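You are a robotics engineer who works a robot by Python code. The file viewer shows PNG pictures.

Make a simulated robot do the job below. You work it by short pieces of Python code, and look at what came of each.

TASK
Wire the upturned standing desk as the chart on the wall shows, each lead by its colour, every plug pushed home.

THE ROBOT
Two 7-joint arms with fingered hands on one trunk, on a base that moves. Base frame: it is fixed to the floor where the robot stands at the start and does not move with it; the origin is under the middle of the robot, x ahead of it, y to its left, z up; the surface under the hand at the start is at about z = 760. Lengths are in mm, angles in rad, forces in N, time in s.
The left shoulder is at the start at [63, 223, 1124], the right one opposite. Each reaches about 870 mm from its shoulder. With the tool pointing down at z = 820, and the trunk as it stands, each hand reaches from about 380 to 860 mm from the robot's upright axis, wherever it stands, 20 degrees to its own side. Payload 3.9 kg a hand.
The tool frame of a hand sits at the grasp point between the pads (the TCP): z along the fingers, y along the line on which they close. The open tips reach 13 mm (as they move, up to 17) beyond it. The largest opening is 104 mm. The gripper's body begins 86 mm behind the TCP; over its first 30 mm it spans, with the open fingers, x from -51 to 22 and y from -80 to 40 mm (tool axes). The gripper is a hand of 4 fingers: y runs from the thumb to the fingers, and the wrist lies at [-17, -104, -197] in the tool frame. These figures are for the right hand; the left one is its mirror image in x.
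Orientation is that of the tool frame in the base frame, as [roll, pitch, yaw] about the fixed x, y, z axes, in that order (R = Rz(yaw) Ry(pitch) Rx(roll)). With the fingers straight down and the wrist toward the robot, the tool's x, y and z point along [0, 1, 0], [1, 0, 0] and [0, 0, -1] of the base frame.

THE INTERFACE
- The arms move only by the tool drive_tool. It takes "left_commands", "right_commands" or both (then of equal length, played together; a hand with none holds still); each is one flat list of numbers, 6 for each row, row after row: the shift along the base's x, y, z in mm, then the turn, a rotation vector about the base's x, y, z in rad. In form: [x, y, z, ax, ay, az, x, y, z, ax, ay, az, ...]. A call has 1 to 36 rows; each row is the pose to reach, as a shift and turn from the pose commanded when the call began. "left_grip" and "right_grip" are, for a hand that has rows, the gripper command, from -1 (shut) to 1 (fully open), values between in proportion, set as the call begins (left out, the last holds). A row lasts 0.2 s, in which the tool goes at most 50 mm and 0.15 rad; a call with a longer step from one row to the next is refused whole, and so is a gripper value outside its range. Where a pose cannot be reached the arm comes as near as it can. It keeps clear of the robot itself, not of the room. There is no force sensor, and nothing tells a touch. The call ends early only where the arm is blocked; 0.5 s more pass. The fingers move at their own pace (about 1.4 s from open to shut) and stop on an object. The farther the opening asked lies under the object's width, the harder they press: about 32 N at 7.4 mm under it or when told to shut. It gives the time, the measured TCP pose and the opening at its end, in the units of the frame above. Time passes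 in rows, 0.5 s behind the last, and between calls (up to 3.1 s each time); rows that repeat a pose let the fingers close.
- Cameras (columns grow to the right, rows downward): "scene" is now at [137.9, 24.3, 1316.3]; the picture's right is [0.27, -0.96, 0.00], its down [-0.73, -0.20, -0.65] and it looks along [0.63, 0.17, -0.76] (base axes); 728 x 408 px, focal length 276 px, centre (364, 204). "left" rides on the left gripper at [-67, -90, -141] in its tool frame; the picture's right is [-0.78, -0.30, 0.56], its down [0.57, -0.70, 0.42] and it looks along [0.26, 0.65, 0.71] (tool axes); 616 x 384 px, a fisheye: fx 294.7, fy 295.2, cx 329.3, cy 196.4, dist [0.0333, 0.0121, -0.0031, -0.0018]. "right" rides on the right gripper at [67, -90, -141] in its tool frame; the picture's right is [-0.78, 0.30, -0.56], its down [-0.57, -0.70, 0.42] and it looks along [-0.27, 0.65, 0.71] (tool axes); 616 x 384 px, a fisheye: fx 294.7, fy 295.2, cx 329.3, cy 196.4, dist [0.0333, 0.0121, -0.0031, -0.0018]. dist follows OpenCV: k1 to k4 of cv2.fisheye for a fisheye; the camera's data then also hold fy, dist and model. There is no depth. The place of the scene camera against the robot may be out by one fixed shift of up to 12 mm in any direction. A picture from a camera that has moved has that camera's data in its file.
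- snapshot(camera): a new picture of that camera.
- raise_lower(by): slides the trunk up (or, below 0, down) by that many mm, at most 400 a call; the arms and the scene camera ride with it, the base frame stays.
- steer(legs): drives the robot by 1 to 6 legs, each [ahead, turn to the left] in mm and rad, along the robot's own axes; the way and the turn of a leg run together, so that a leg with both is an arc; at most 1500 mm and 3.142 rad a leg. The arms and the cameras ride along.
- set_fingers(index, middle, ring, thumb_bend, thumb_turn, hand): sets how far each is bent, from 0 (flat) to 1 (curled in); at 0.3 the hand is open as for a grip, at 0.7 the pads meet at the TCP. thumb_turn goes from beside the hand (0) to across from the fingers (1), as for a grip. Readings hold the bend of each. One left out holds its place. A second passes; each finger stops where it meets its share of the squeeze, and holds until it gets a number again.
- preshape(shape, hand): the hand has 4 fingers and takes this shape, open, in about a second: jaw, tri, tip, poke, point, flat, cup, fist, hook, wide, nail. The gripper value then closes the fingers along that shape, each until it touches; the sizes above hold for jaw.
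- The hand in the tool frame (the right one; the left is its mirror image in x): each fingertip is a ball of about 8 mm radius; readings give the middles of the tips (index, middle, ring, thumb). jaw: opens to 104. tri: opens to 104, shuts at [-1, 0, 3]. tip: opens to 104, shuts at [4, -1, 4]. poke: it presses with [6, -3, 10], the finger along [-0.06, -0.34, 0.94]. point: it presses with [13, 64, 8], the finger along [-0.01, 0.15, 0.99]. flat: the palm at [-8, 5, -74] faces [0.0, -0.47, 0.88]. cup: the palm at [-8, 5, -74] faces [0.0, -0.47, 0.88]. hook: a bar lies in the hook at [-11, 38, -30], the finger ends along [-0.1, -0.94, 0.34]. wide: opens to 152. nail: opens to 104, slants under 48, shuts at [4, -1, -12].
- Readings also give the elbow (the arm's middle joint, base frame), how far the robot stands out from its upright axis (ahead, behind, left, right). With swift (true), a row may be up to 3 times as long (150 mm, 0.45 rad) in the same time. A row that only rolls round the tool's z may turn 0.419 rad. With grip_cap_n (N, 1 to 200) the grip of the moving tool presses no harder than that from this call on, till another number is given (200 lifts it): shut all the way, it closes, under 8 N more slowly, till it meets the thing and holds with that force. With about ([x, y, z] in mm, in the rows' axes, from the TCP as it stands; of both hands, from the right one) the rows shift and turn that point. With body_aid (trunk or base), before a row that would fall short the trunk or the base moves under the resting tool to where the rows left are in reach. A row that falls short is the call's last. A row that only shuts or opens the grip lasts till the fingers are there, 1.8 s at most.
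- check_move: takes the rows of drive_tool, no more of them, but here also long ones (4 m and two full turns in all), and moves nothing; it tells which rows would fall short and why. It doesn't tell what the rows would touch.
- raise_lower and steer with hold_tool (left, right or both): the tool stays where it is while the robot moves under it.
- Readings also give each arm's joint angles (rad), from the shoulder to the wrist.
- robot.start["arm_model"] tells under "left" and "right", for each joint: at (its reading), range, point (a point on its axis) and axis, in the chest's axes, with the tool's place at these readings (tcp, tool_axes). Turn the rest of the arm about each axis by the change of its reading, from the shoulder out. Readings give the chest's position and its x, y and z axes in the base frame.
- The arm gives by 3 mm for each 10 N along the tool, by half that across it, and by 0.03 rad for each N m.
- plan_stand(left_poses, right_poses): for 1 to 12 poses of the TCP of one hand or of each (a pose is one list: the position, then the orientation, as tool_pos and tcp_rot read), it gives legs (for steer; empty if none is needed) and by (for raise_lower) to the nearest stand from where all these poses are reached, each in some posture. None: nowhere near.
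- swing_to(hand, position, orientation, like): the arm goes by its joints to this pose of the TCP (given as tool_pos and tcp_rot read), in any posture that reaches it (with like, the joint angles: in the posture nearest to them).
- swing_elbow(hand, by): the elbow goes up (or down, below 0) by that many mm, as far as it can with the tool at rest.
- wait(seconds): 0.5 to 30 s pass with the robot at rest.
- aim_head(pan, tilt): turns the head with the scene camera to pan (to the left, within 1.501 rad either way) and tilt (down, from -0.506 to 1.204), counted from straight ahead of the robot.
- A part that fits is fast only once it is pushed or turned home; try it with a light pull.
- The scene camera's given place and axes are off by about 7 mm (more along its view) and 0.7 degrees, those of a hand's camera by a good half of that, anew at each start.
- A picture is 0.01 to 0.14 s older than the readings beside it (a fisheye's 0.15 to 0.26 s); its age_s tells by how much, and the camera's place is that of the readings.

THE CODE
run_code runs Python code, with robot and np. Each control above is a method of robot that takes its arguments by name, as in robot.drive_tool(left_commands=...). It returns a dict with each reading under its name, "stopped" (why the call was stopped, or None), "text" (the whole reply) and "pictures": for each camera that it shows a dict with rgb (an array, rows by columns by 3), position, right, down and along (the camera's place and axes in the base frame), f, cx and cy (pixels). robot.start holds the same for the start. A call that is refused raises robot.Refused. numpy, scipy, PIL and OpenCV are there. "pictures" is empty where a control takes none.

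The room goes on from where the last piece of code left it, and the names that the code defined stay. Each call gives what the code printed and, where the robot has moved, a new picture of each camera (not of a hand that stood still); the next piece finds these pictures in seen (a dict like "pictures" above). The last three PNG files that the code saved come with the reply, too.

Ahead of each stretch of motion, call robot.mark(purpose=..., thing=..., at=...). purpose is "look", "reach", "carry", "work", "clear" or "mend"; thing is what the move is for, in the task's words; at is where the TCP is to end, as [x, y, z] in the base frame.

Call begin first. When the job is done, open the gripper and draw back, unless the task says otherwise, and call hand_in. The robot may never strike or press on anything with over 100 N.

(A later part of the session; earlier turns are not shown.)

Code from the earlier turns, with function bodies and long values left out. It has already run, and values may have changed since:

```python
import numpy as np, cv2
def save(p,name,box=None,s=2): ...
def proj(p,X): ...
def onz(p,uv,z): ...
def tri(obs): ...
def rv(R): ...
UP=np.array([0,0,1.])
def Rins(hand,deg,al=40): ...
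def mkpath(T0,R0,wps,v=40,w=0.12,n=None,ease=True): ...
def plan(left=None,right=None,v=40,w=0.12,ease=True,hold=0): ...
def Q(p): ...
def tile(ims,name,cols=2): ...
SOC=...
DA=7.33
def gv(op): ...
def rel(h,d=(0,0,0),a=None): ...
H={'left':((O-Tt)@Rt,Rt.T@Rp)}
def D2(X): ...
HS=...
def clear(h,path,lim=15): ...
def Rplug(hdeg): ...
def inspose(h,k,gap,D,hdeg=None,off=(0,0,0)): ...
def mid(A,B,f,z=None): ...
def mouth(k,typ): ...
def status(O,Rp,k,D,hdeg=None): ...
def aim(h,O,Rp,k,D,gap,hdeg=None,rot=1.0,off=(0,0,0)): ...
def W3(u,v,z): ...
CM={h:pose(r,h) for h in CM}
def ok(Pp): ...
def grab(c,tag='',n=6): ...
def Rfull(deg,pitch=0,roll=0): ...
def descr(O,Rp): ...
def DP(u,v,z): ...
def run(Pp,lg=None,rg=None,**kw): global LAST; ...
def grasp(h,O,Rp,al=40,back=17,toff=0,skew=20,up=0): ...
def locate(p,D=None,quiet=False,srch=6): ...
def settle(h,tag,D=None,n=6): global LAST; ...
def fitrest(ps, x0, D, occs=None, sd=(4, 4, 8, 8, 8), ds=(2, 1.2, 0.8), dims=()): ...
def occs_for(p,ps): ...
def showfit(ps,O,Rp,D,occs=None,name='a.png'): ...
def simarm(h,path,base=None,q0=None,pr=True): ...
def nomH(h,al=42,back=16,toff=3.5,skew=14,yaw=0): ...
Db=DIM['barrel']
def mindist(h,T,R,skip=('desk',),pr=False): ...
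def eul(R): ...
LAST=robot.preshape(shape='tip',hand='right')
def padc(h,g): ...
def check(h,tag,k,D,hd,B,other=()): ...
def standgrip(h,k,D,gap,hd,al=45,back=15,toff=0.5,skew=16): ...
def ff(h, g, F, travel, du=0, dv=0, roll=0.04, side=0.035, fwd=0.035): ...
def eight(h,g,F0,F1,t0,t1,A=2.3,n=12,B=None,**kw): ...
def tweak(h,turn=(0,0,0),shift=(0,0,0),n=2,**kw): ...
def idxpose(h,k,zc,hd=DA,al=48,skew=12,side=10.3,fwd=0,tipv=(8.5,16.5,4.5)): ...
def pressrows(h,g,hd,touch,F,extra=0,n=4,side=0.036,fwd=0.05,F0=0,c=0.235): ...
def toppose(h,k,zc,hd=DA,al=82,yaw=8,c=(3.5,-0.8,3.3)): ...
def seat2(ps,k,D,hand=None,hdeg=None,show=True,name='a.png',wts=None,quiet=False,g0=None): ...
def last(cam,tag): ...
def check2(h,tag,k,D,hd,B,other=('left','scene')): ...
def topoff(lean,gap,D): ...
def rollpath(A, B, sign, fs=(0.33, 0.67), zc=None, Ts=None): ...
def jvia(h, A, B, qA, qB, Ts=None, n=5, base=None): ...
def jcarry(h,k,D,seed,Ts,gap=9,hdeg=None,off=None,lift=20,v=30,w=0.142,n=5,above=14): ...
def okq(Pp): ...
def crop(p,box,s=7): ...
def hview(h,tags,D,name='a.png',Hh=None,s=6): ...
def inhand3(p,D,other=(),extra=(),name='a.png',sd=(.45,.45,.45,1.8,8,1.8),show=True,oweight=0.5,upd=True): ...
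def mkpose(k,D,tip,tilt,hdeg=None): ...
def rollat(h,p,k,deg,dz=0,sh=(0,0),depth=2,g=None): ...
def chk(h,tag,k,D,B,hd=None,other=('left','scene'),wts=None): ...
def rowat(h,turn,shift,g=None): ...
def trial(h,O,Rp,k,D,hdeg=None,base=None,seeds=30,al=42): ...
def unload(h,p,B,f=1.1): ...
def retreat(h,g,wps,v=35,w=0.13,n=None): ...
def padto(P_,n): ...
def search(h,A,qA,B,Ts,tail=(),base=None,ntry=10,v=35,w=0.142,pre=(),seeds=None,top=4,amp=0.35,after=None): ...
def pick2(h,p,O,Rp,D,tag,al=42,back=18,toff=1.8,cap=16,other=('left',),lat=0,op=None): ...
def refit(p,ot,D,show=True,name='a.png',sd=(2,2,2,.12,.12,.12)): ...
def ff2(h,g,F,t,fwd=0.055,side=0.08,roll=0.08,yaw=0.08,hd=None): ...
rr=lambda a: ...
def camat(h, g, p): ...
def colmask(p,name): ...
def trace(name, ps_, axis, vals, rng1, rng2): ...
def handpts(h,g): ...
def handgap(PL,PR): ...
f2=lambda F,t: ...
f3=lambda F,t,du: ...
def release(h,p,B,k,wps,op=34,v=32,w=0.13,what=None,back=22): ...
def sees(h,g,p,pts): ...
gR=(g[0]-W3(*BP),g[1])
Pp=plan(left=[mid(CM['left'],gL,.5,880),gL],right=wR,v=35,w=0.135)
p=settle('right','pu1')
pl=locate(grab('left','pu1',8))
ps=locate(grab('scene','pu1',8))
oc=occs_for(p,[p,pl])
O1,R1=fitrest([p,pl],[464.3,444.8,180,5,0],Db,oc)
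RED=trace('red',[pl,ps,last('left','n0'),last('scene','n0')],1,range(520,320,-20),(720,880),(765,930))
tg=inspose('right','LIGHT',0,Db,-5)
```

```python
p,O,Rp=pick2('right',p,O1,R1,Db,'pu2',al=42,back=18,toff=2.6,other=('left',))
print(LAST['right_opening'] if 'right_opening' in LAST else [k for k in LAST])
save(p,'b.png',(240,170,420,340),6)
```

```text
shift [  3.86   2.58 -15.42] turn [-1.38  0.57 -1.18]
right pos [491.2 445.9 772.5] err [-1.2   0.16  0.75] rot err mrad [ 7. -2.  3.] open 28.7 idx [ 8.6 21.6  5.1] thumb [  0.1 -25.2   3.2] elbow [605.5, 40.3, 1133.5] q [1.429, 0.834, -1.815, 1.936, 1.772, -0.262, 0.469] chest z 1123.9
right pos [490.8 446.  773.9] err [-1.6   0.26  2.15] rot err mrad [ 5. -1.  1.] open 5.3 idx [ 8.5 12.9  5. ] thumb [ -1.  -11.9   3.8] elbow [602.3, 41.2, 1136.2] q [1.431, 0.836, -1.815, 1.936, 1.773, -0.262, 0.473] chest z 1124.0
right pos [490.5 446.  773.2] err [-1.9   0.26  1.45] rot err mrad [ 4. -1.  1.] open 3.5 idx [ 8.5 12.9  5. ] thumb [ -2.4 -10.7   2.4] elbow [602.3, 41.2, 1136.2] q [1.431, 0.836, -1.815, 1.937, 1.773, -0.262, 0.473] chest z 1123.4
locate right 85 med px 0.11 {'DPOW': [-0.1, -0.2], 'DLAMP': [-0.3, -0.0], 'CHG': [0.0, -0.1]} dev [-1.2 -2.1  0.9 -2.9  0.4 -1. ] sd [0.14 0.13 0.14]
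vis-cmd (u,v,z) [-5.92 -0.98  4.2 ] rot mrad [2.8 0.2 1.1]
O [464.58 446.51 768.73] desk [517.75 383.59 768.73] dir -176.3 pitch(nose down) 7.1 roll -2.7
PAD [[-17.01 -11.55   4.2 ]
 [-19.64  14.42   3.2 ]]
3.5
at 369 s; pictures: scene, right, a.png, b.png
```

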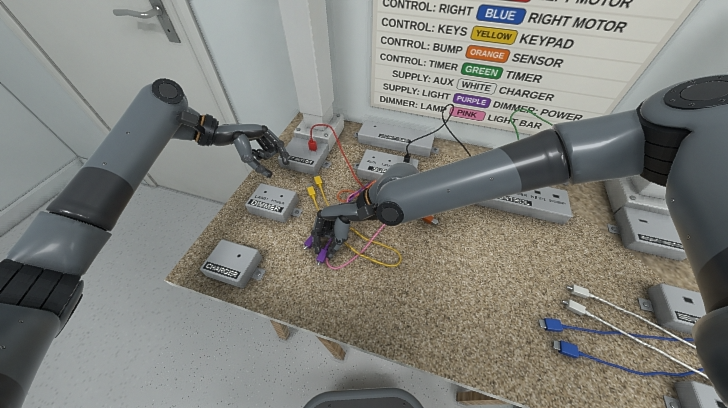

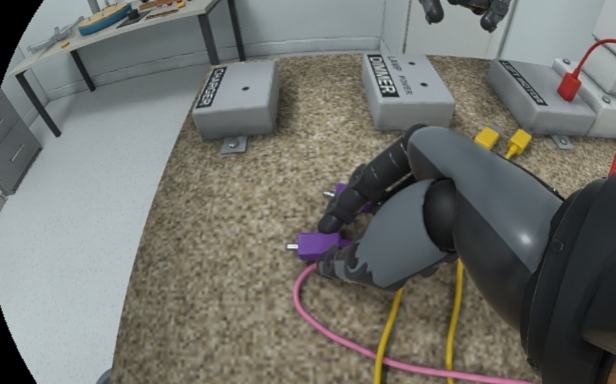

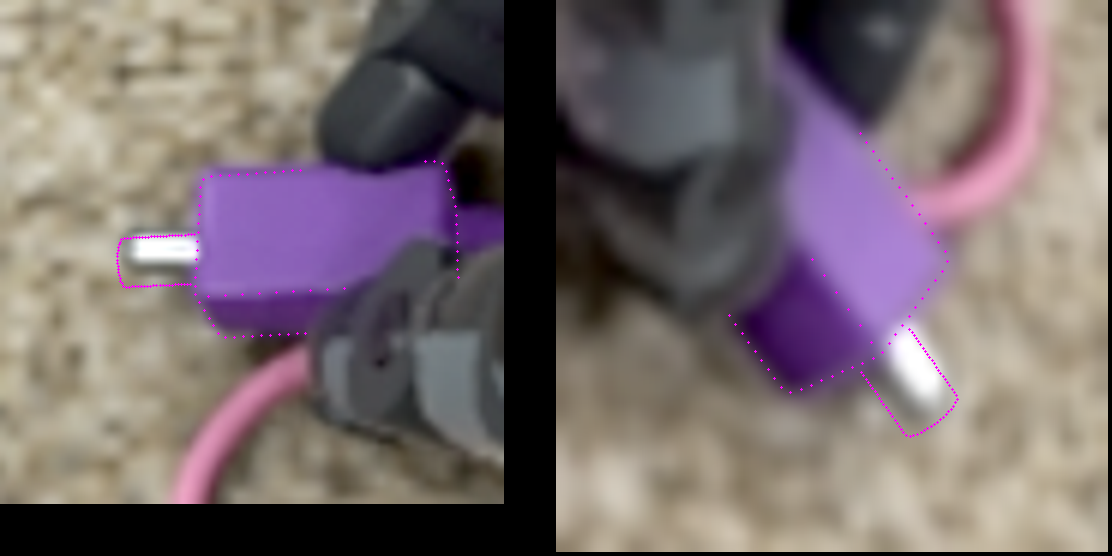

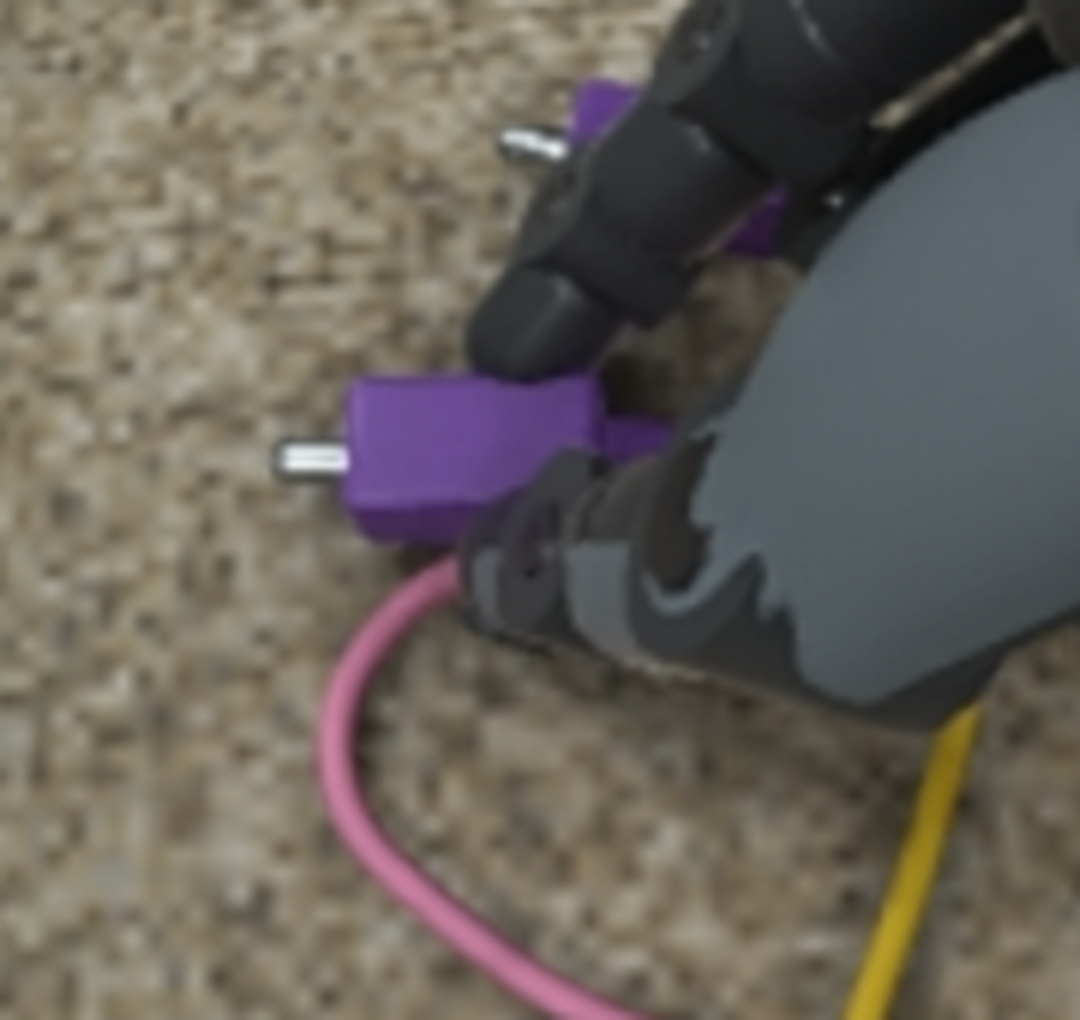

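```python
tg=inspose('right','LIGHT',9,Db,-4); A=CM['right']
robot.mark(purpose='carry',thing='purple plug to SUPPLY LIGHT',at=[float(x) for x in tg[0]])
B=mid(A,tg,.18,835); Pp=plan(right=[rel('right',(2,0,14)),B],v=22,w=0.1)
simarm('right',Pp['right']); assert ok(Pp); run(Pp)
p=settle('right','pu3',Db); pl=locate(grab('left','pu3',8)); ps=locate(grab('scene','pu3',8))
O,Rp=refit(p,[pl],Db); save(pl,'b.png',s=2.5)
```

```text
right fail [] margin 0.45 worst (116, 'fore', 'desk', 0) end q [ 1.67  0.96 -1.96  2.06  1.28 -0.27  0.92] elbow [ 596.   23. 1203.]
right pos [545.3 440.2 834.7] err [ 0.02  0.48 -0.3 ] rot err mrad [-0.  3.  4.] open 3.0 idx [ 8.1 14.6  5.1] thumb [-5.2 -9.7  2.4] elbow [597.0, 20.3, 1198.0] q [1.658, 0.963, -1.937, 2.068, 1.293, -0.284, 0.911] chest z 1121.9
locate right 89 med px 0.13 {'DPOW': [-0.3, -0.3], 'DLAMP': [-0.4, -0.1], 'CHG': [0.0, -0.0]} dev [-1.  -2.   0.  -2.9  5.2  0.5] sd [0.26 0.17 0.1 ]
vis-cmd (u,v,z) [-4.83 -0.38  1.48] rot mrad [-1.8  7.6  1.6]
locate left 116 med px 0.09 4 dev [-1.4 -0.8  0.2 -0.   0.3 -0.1] sd [0.14 0.11 0.17]
locate scene 435 med px 0.05 0 dev [ 1.1 -1.8 -0.4  0.5 -0.3  1.2] sd [0.27 0.25 0.16]
[54.2, 55.0, 54.3, 54.0, 50.9, 50.6]
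moved [-1.24  0.41 -1.73] [-5.41 -2.23  7.12]
PAD [[-18.29 -13.64   3.84]
 [-19.03  14.18   4.18]]
at 370 s; pictures: scene, right, a.png, b.png
```

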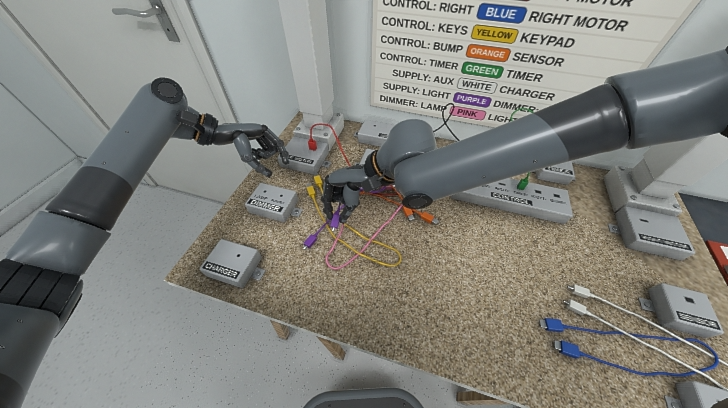

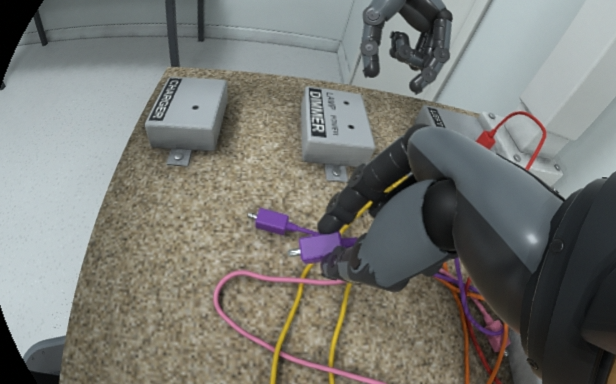

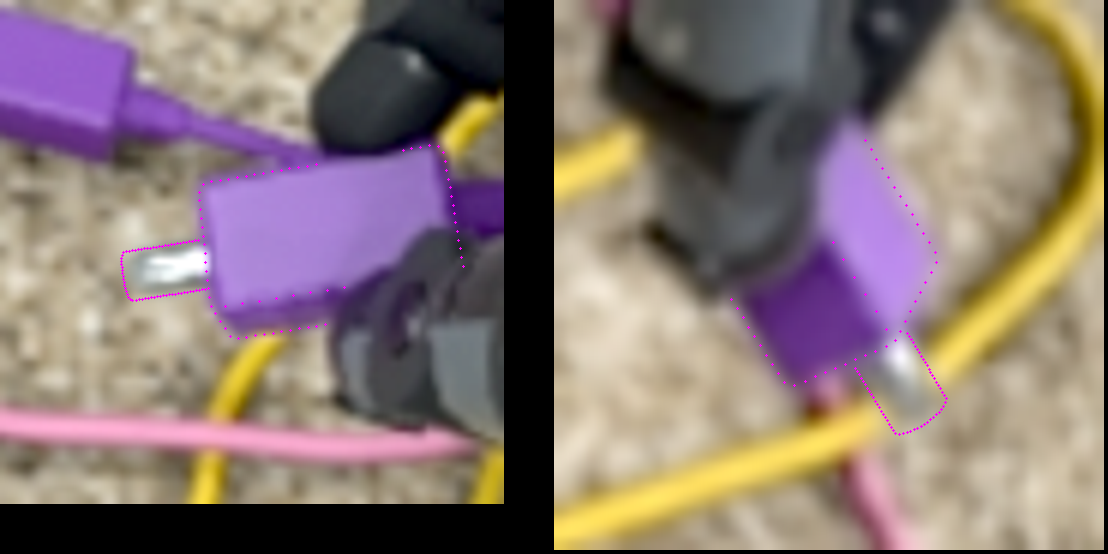

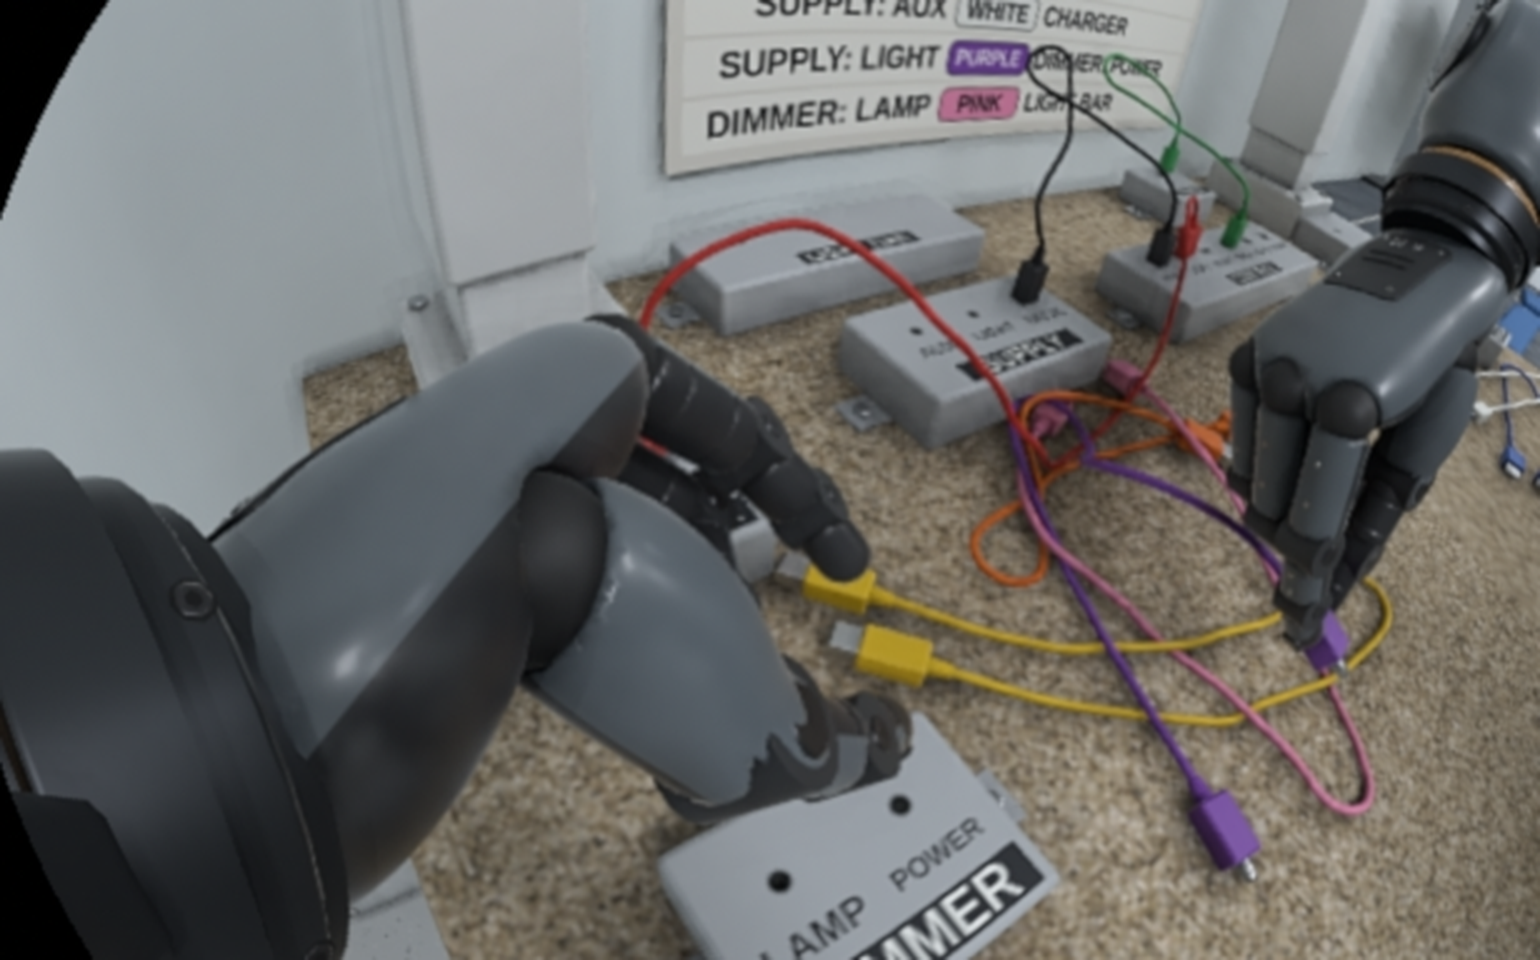

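```python
def toolfor(h,O,Rp): R=Rp@H[h][1].T; return O-R@H[h][0],R
descr(O,Rp)
for hd in (5,-4,-12): print(hd,mindist('right',*inspose('right','LIGHT',0,Db,hd)))
BI=(-2.2,-1.1,0.5)
hdL=-4; tg=inspose('right','LIGHT',9,Db,hdL); tg=(tg[0]-W3(*BI),tg[1]); A=CM['right']
v1=toolfor('right',DP(670,320,890),Rfull(205,50)); v2=toolfor('right',DP(770,290,875),Rfull(200,75)); v3=toolfor('right',DP(822,306,838),Rplug(hdL+3))
Pp=plan(right=[v1,v2,v3,tg],v=30,w=0.12); simarm('right',Pp['right']); clear('right',Pp['right']); print(len(Pp['right']),okq(Pp))
print(np.degrees(rv(tg[1]@Rins('right',hdL,42).T)))
```

```text
O [522.52 439.34 823.36] desk [574.3  369.08 823.36] dir -169.7 pitch(nose down) 19.7 roll -3.9
5 (16.3, 'thIP', 'SUPPLY')
-4 (16.3, 'thIP', 'SUPPLY')
-12 (16.3, 'thIP', 'SUPPLY')
right fail [] margin 0.33 worst (105, 'fore', 'desk', 14) end q [ 0.97  0.87 -1.47  1.68 -0.37 -0.93  1.17] elbow [ 581.  -18. 1031.]
clear right []
15 True
[ 23.61  -3.01 -15.25]
at 370 s; pictures: scene
```

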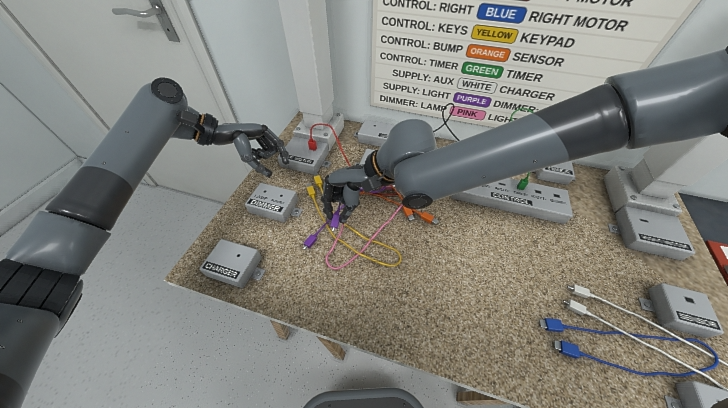

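```python
hdL=2; tg=inspose('right','LIGHT',9,Db,hdL); tg=(tg[0]-W3(*BI),tg[1]); v3=toolfor('right',DP(822,306,838),Rplug(hdL+3))
Pp=plan(right=[v1,v2,v3,tg],v=30,w=0.12); assert ok(Pp); run(Pp)
p=settle('right','pu4',Db); pl=locate(grab('left','pu4',8)); ps=locate(grab('scene','pu4',8))
O,Rp=inhand3(p,Db,[pl],extra=mouth('LIGHT','barrel')); status(O,Rp,'LIGHT',Db,hdL)
save(pl,'b.png',s=2.5); save(p,'c.png',s=2.5)
```

```text
right pos [786.9 414.3 837. ] err [ 0.3   0.86 -0.6 ] rot err mrad [-1.  2. -3.] open 1.6 idx [ 8.1 14.6  5.1] thumb [ -3.  -11.    3.7] elbow [577.0, -36.2, 1025.4] q [0.922, 0.916, -1.41, 1.682, -0.429, -0.777, 1.148] chest z 1118.3
locate right 27 med px 0.14 {'AUX': [0.1, -0.1]} dev [ 0.7 -1.9 -2.5  1.  -0.1 -1.2] sd [0.11 0.08 0.14]
vis-cmd (u,v,z) [-1.92 -0.34 -0.19] rot mrad [ 0.3  1.6 -2.4]
locate left 164 med px 0.1 3 dev [-1.2 -1.2  0.4  0.6  0.8 -0.1] sd [0.13 0.09 0.16]
locate scene 405 med px 0.06 0 dev [ 1.1 -1.8 -0.4  0.4 -0.2  1.1] sd [0.3  0.24 0.17]
starts [(79.8, 0.5), (79.7, 1.1), (79.8, 0.6)] pivot shift [ 0.16 -0.21  0.01] turn [-1.57  0.54 -2.73]
tip - socket (u,v,z) [0.63 2.39 8.22] tilt about (u,v,z) deg [ 2.69 -0.7   1.43]
at 374 s; pictures: scene, right, a.png, b.png, c.png
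```

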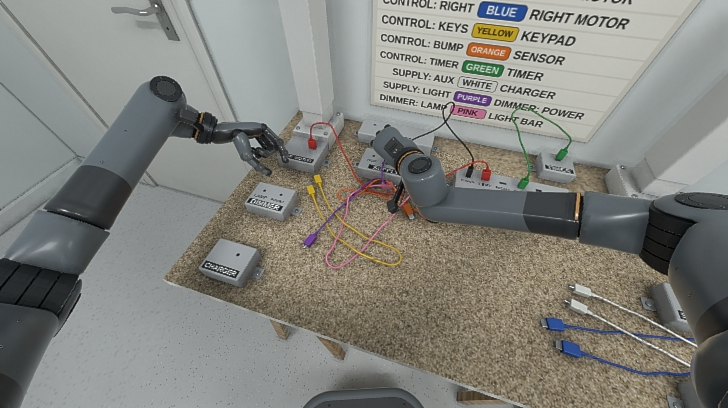

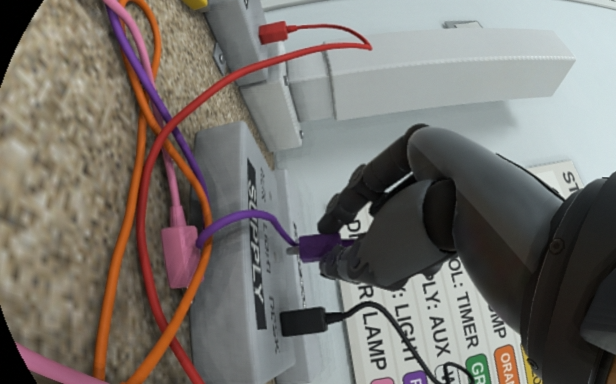

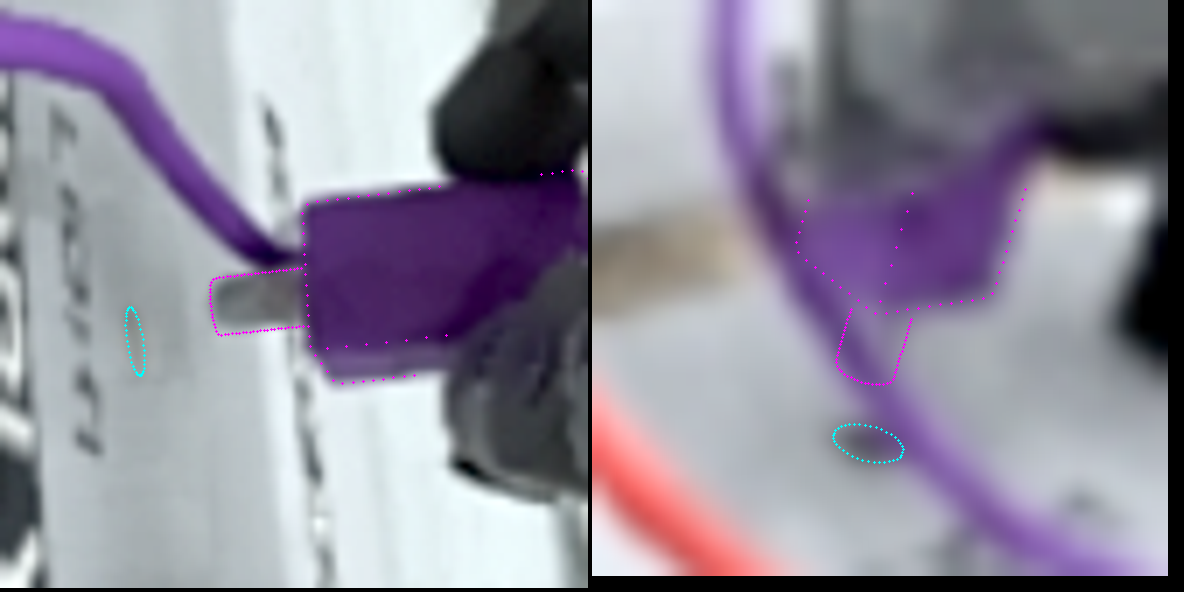

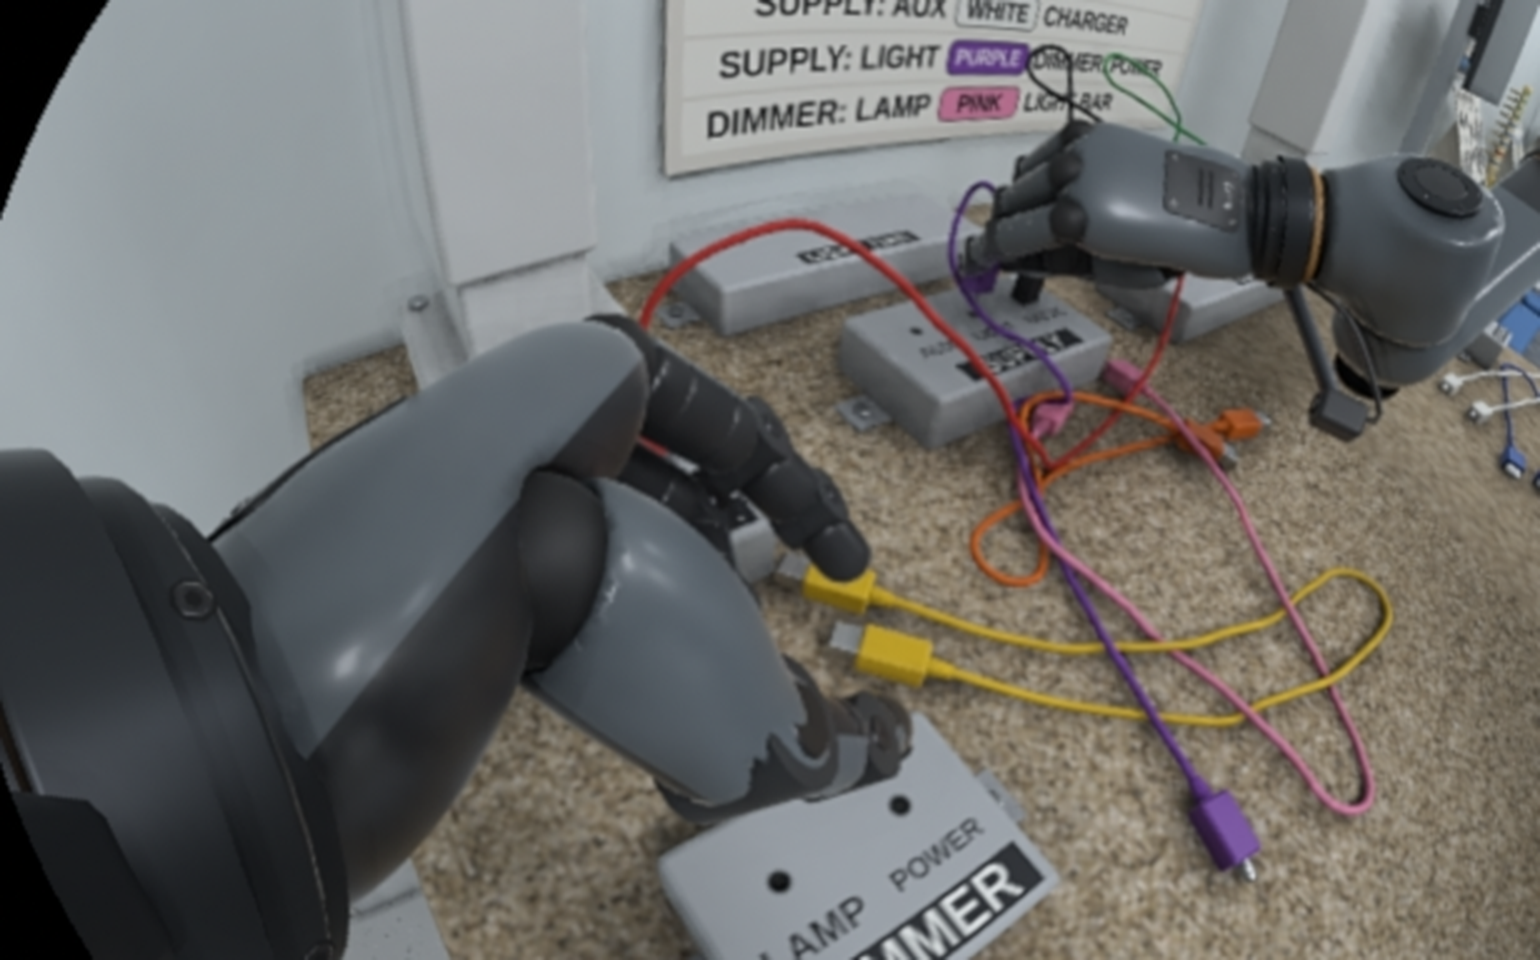

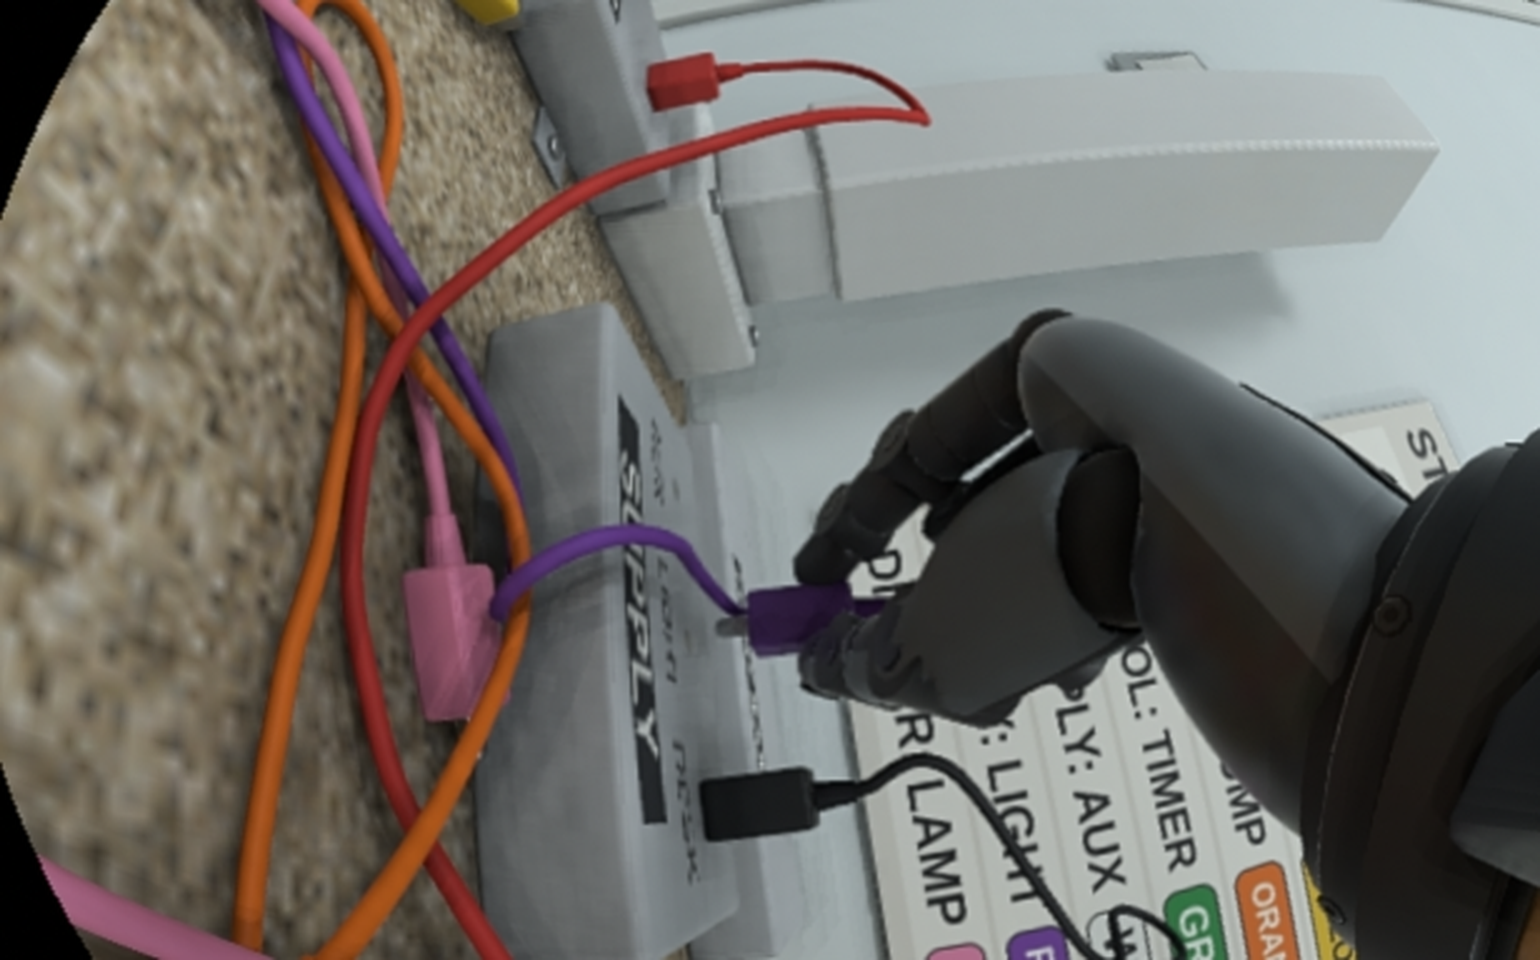

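```python
def epi(pa,uv,pb,zs): return [proj(Q(pb),onz(Q(pa),np.array(uv,float),z)) for z in zs]
def curve3(pa,pts_a,pb,pts_b):
    # pair each point of curve a with the nearest ray of the polyline b
    B=np.array(pts_b,float); t=np.linspace(0,len(B)-1,200); Bi=np.c_[np.interp(t,range(len(B)),B[:,0]),np.interp(t,range(len(B)),B[:,1])]; qa,qb=Q(pa),Q(pb); out=[]
    for a in pts_a:
        r=[tri([(qa,np.array(a,float)),(qb,b)]) for b in Bi]; i=np.argmin([np.abs(x[1]).sum() for x in r]); out.append(D2(r[i][0])); print(a,D2(r[i][0]).round(1),'t %.1f'%t[i],np.abs(r[i][1]).sum().round(1))
    return out
c=curve3(p,[(212,226),(228,217),(246,213),(262,214),(272,218),(280,229),(288,238),(294,243)],pl,[(428,158),(426,150),(418,141),(408,135),(400,132),(394,128),(389,121),(385,114),(382,105),(381,95)])
print(D2(SOC['LIGHT']),D2(O))
```

```text
(212, 226) [759.3 307.8 791.1] t 0.0 1.4
(228, 217) [760.7 311.5 797.8] t 0.5 0.4
(246, 213) [764.8 313.8 804.6] t 1.1 0.4
(262, 214) [775.1 316.4 809.1] t 1.8 0.1
(272, 218) [789.3 319.3 810.5] t 2.7 0.0
(280, 229) [817.8 322.8 808. ] t 5.0 0.1
(288, 238) [830.1 320.2 810.1] t 5.8 0.1
(294, 243) [837.7 318.5 812.3] t 6.4 0.2
[837.66 311.34 798.38] [838.17 313.27 816.29]
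at 374 s; pictures: none, as the robot has not moved
```

```python
hdL=-12
g=aim('right',O,Rp,'LIGHT',Db,5,hdL,off=W3(2,-4,0)); print(mindist('right',*g))
Pp=plan(right=[g],v=6,w=0.08); assert ok(Pp); run(Pp)
p=settle('right','pu5',Db); pl=locate(grab('left','pu5',8))
O,Rp=inhand3(p,Db,[pl],extra=mouth('LIGHT','barrel')); status(O,Rp,'LIGHT',Db,hdL)
save(pl,'b.png',(360,60,450,170),9); save(p,'c.png',(190,180,370,320),7)
```

```text
(22.8, 'thIP', 'plug DESK')
right pos [787.4 411.3 834.3] err [-0.87  1.18 -0.29] rot err mrad [-0. -1.  1.] open 2.5 idx [ 8.1 14.6  5.1] thumb [ -4.9 -10.9   3.6] elbow [575.8, 6.9, 1011.0] q [0.951, 0.766, -1.417, 1.644, -0.26, -1.129, 1.058] chest z 1120.4
locate right 30 med px 0.18 {'AUX': [0.2, 0.1], 'LBAR': [0.1, -0.2]} dev [ 0.2 -2.1 -0.9  0.8  1.9  6.6] sd [0.1  0.09 0.14]
locate right 29 med px 0.1 {'AUX': [0.0, -0.0]} dev [ 0.1 -0.6 -1.5  0.6 -1.5 -1.6] sd [0.1  0.09 0.14]
vis-cmd (u,v,z) [-2.46 -0.05 -0.14] rot mrad [ 1.6 -2.9 -1.3]
locate left 155 med px 0.11 3 dev [-1.1 -1.2  0.2  0.3  0.7 -0.2] sd [0.14 0.1  0.17]
starts [(78.8, 4.4), (78.9, 3.2), (78.8, 4.5)] pivot shift [ 0.16 -0.08 -0.02] turn [-1.71  3.22 -2.53]
tip - socket (u,v,z) [ 2.8  -4.85  5.27] tilt about (u,v,z) deg [-1.05 -2.69  0.26]
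at 375 s; pictures: scene, right, a.png, b.png, c.png
```

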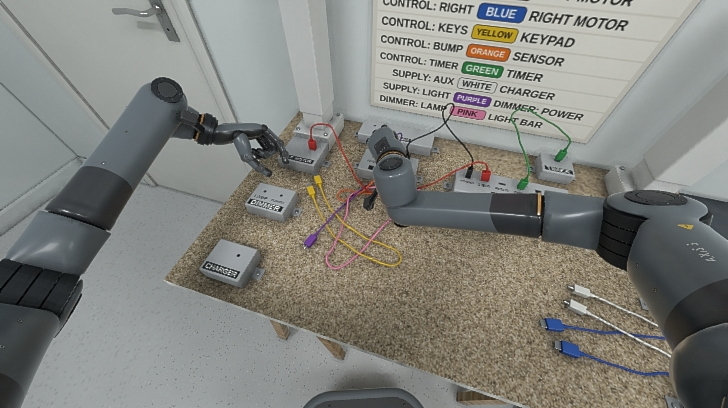

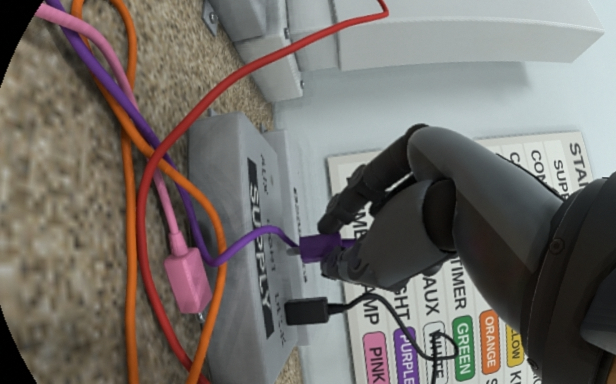

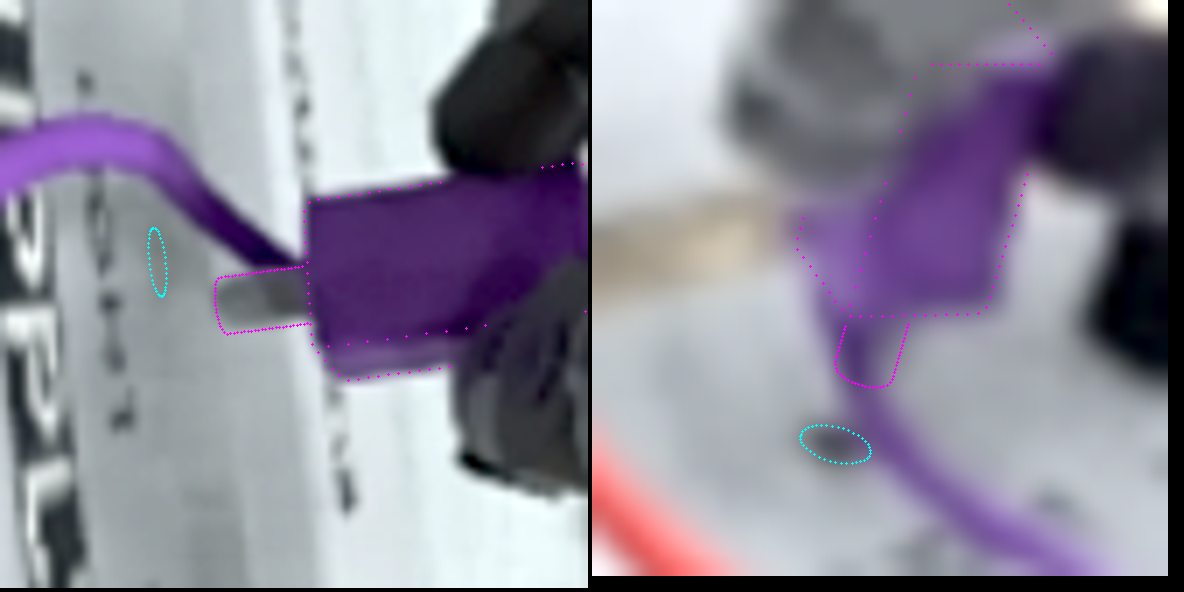

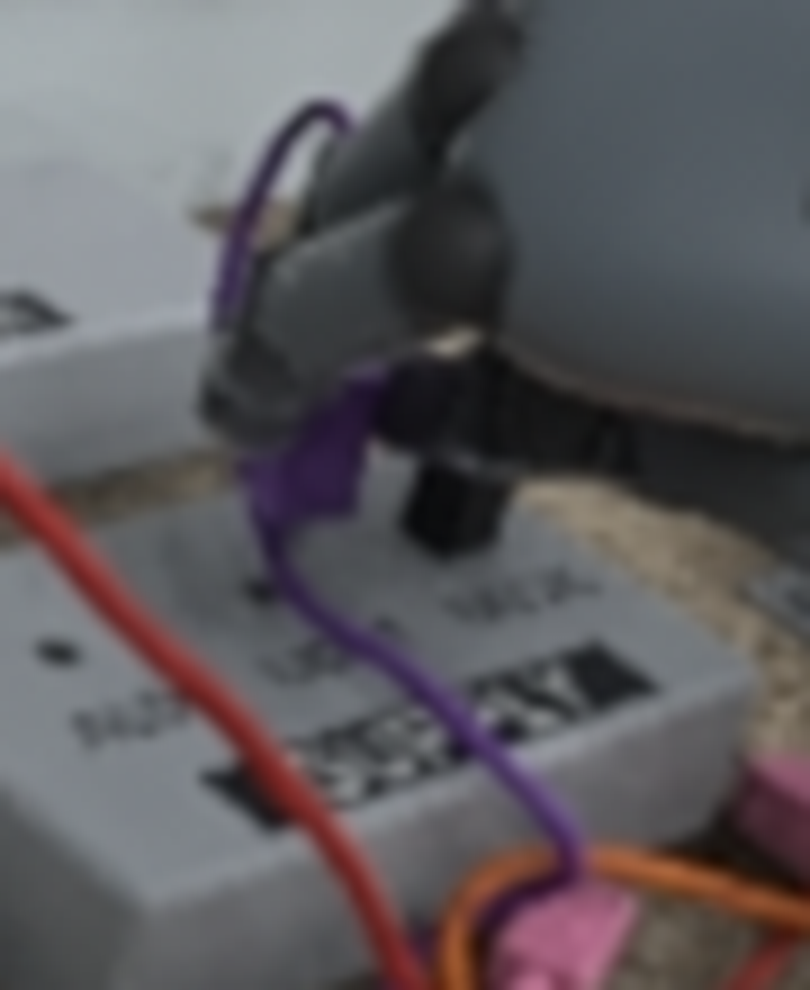

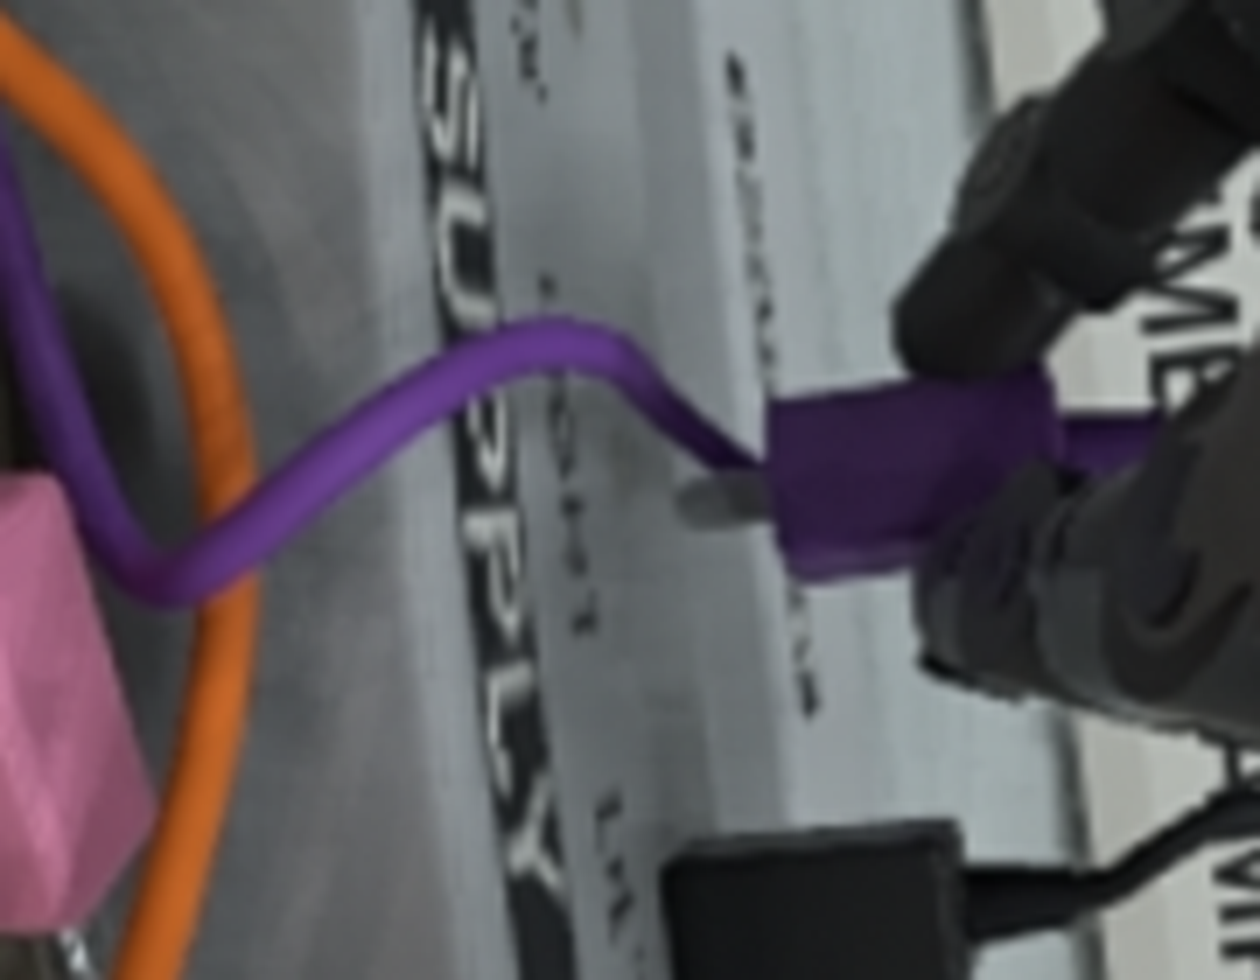

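```python
ps=locate(grab('scene','pu5',8))
O2,R2=fitrest([pl,ps],[486,491.7,171,2,0],Db); showfit([pl,ps],O2,R2,Db,[None,None]) if False else None
BL=(-1.7,-1.0,2.2)
g=grasp('left',O2,R2,40,18,3,14,15); gL=(g[0]-W3(*BL),g[1]); A=CM['left']
Pp=plan(left=[mid(A,gL,.5,850),mid(A,gL,.85,820),(gL[0]+UP*10,gL[1]),gL],v=32,w=0.135)
print(len(Pp['left']),handgap(Pp['left'],[CM['right']]*len(Pp['left'])))
qL=simarm('left',Pp['left']); clear('left',Pp['left']); print(okq(Pp))
H['left']=nomH('left',40)
for hd in (-20,DA,30):
    t_=inspose('left','DPOW',9,Db,hd); P2=mkpath(*gL,[mid(gL,t_,.3,850),mid(gL,t_,.8,860),t_],30,.12); print(hd,len(P2)); simarm('left',P2,q0=qL); clear('left',P2)
```

```text
locate scene 393 med px 0.06 0 dev [ 1.1 -1.8 -0.4  0.5 -0.2  1.2] sd [0.31 0.24 0.18]
O [486.01 491.78 768.36] desk [544.78 425.75 768.36] dir 173.2 pitch(nose down) 1.5 roll 0.6
score 59.4 {}
12 40
left fail [] margin 0.10 worst (85, 'fore', 'DIMMER', 11) end q [ 0.93  0.48 -0.83  1.22  1.74 -1.9  -0.83] elbow [287. 603. 987.]
clear left []
True
-20 15
left fail [] margin 0.13 worst (98, 'fore', 'DIMMER', 0) end q [ 0.38  0.74 -0.16  1.61  1.91 -1.43 -2.13] elbow [125. 641. 935.]
clear left []
7.33 15
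left fail [] margin 0.14 worst (92, 'fore', 'CHG', 14) end q [ 0.12  0.82 -0.18  2.    1.6  -0.88 -1.7 ] elbow [ 50. 629. 925.]
clear left []
30 16
left fail [] margin 0.15 worst (93, 'fore', 'CHG', 15) end q [ 0.02  0.86 -0.4   2.18  0.74 -0.55 -0.87] elbow [ 23. 621. 924.]
clear left []
at 375 s; pictures: scene
```

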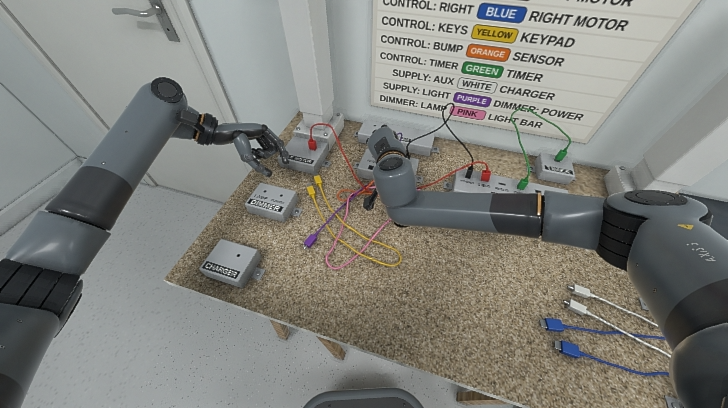

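```python
g=grasp('left',O2,R2,38,18,3,14,15); gL=(g[0]-W3(*BL),g[1])
Pp=plan(left=[mid(A,gL,.5,850),mid(A,gL,.85,820),(gL[0]+UP*10,gL[1]),gL],v=32,w=0.135); assert ok(Pp)
robot.mark(purpose='reach',thing='purple plug for DIMMER POWER',at=[float(x) for x in gL[0]])
run(Pp)
pl=settle('left','pf1'); ps=locate(grab('scene','pf1',8))
oc=occs_for(pl,[pl,ps]); O2,R2=fitrest([pl],[486,491.8,173,1.5,0],Db,oc[:1]); showfit([pl,ps],O2,R2,Db,oc)
```

```text
left pos [510.4 488.9 785.2] err [-0.29 -1.43  0.07] rot err mrad [-1.  1.  1.] open 30.6 idx [-8.5 21.6  5. ] thumb [ -0.1 -24.8   3.1] elbow [282.4, 616.6, 998.3] q [0.963, 0.552, -0.918, 1.267, 1.831, -1.815, -0.846] chest z 1120.8
locate left 208 med px 0.22 1 dev [ 0.7 -1.   3.3 -1.7  3.2  3.8] sd [0.12 0.06 0.12]
vis-cmd (u,v,z) [-2.87 -1.5   4.68] rot mrad [-1.6  5.6  3.4]
locate scene 372 med px 0.05 0 dev [ 1.1 -1.8 -0.4  0.4 -0.3  1.1] sd [0.32 0.25 0.18]
O [486.05 492.39 768.59] desk [544.9  426.36 768.59] dir 172.6 pitch(nose down) 4.8 roll 3.6
score 52.5 {}
at 378 s; pictures: scene, left, a.png
```

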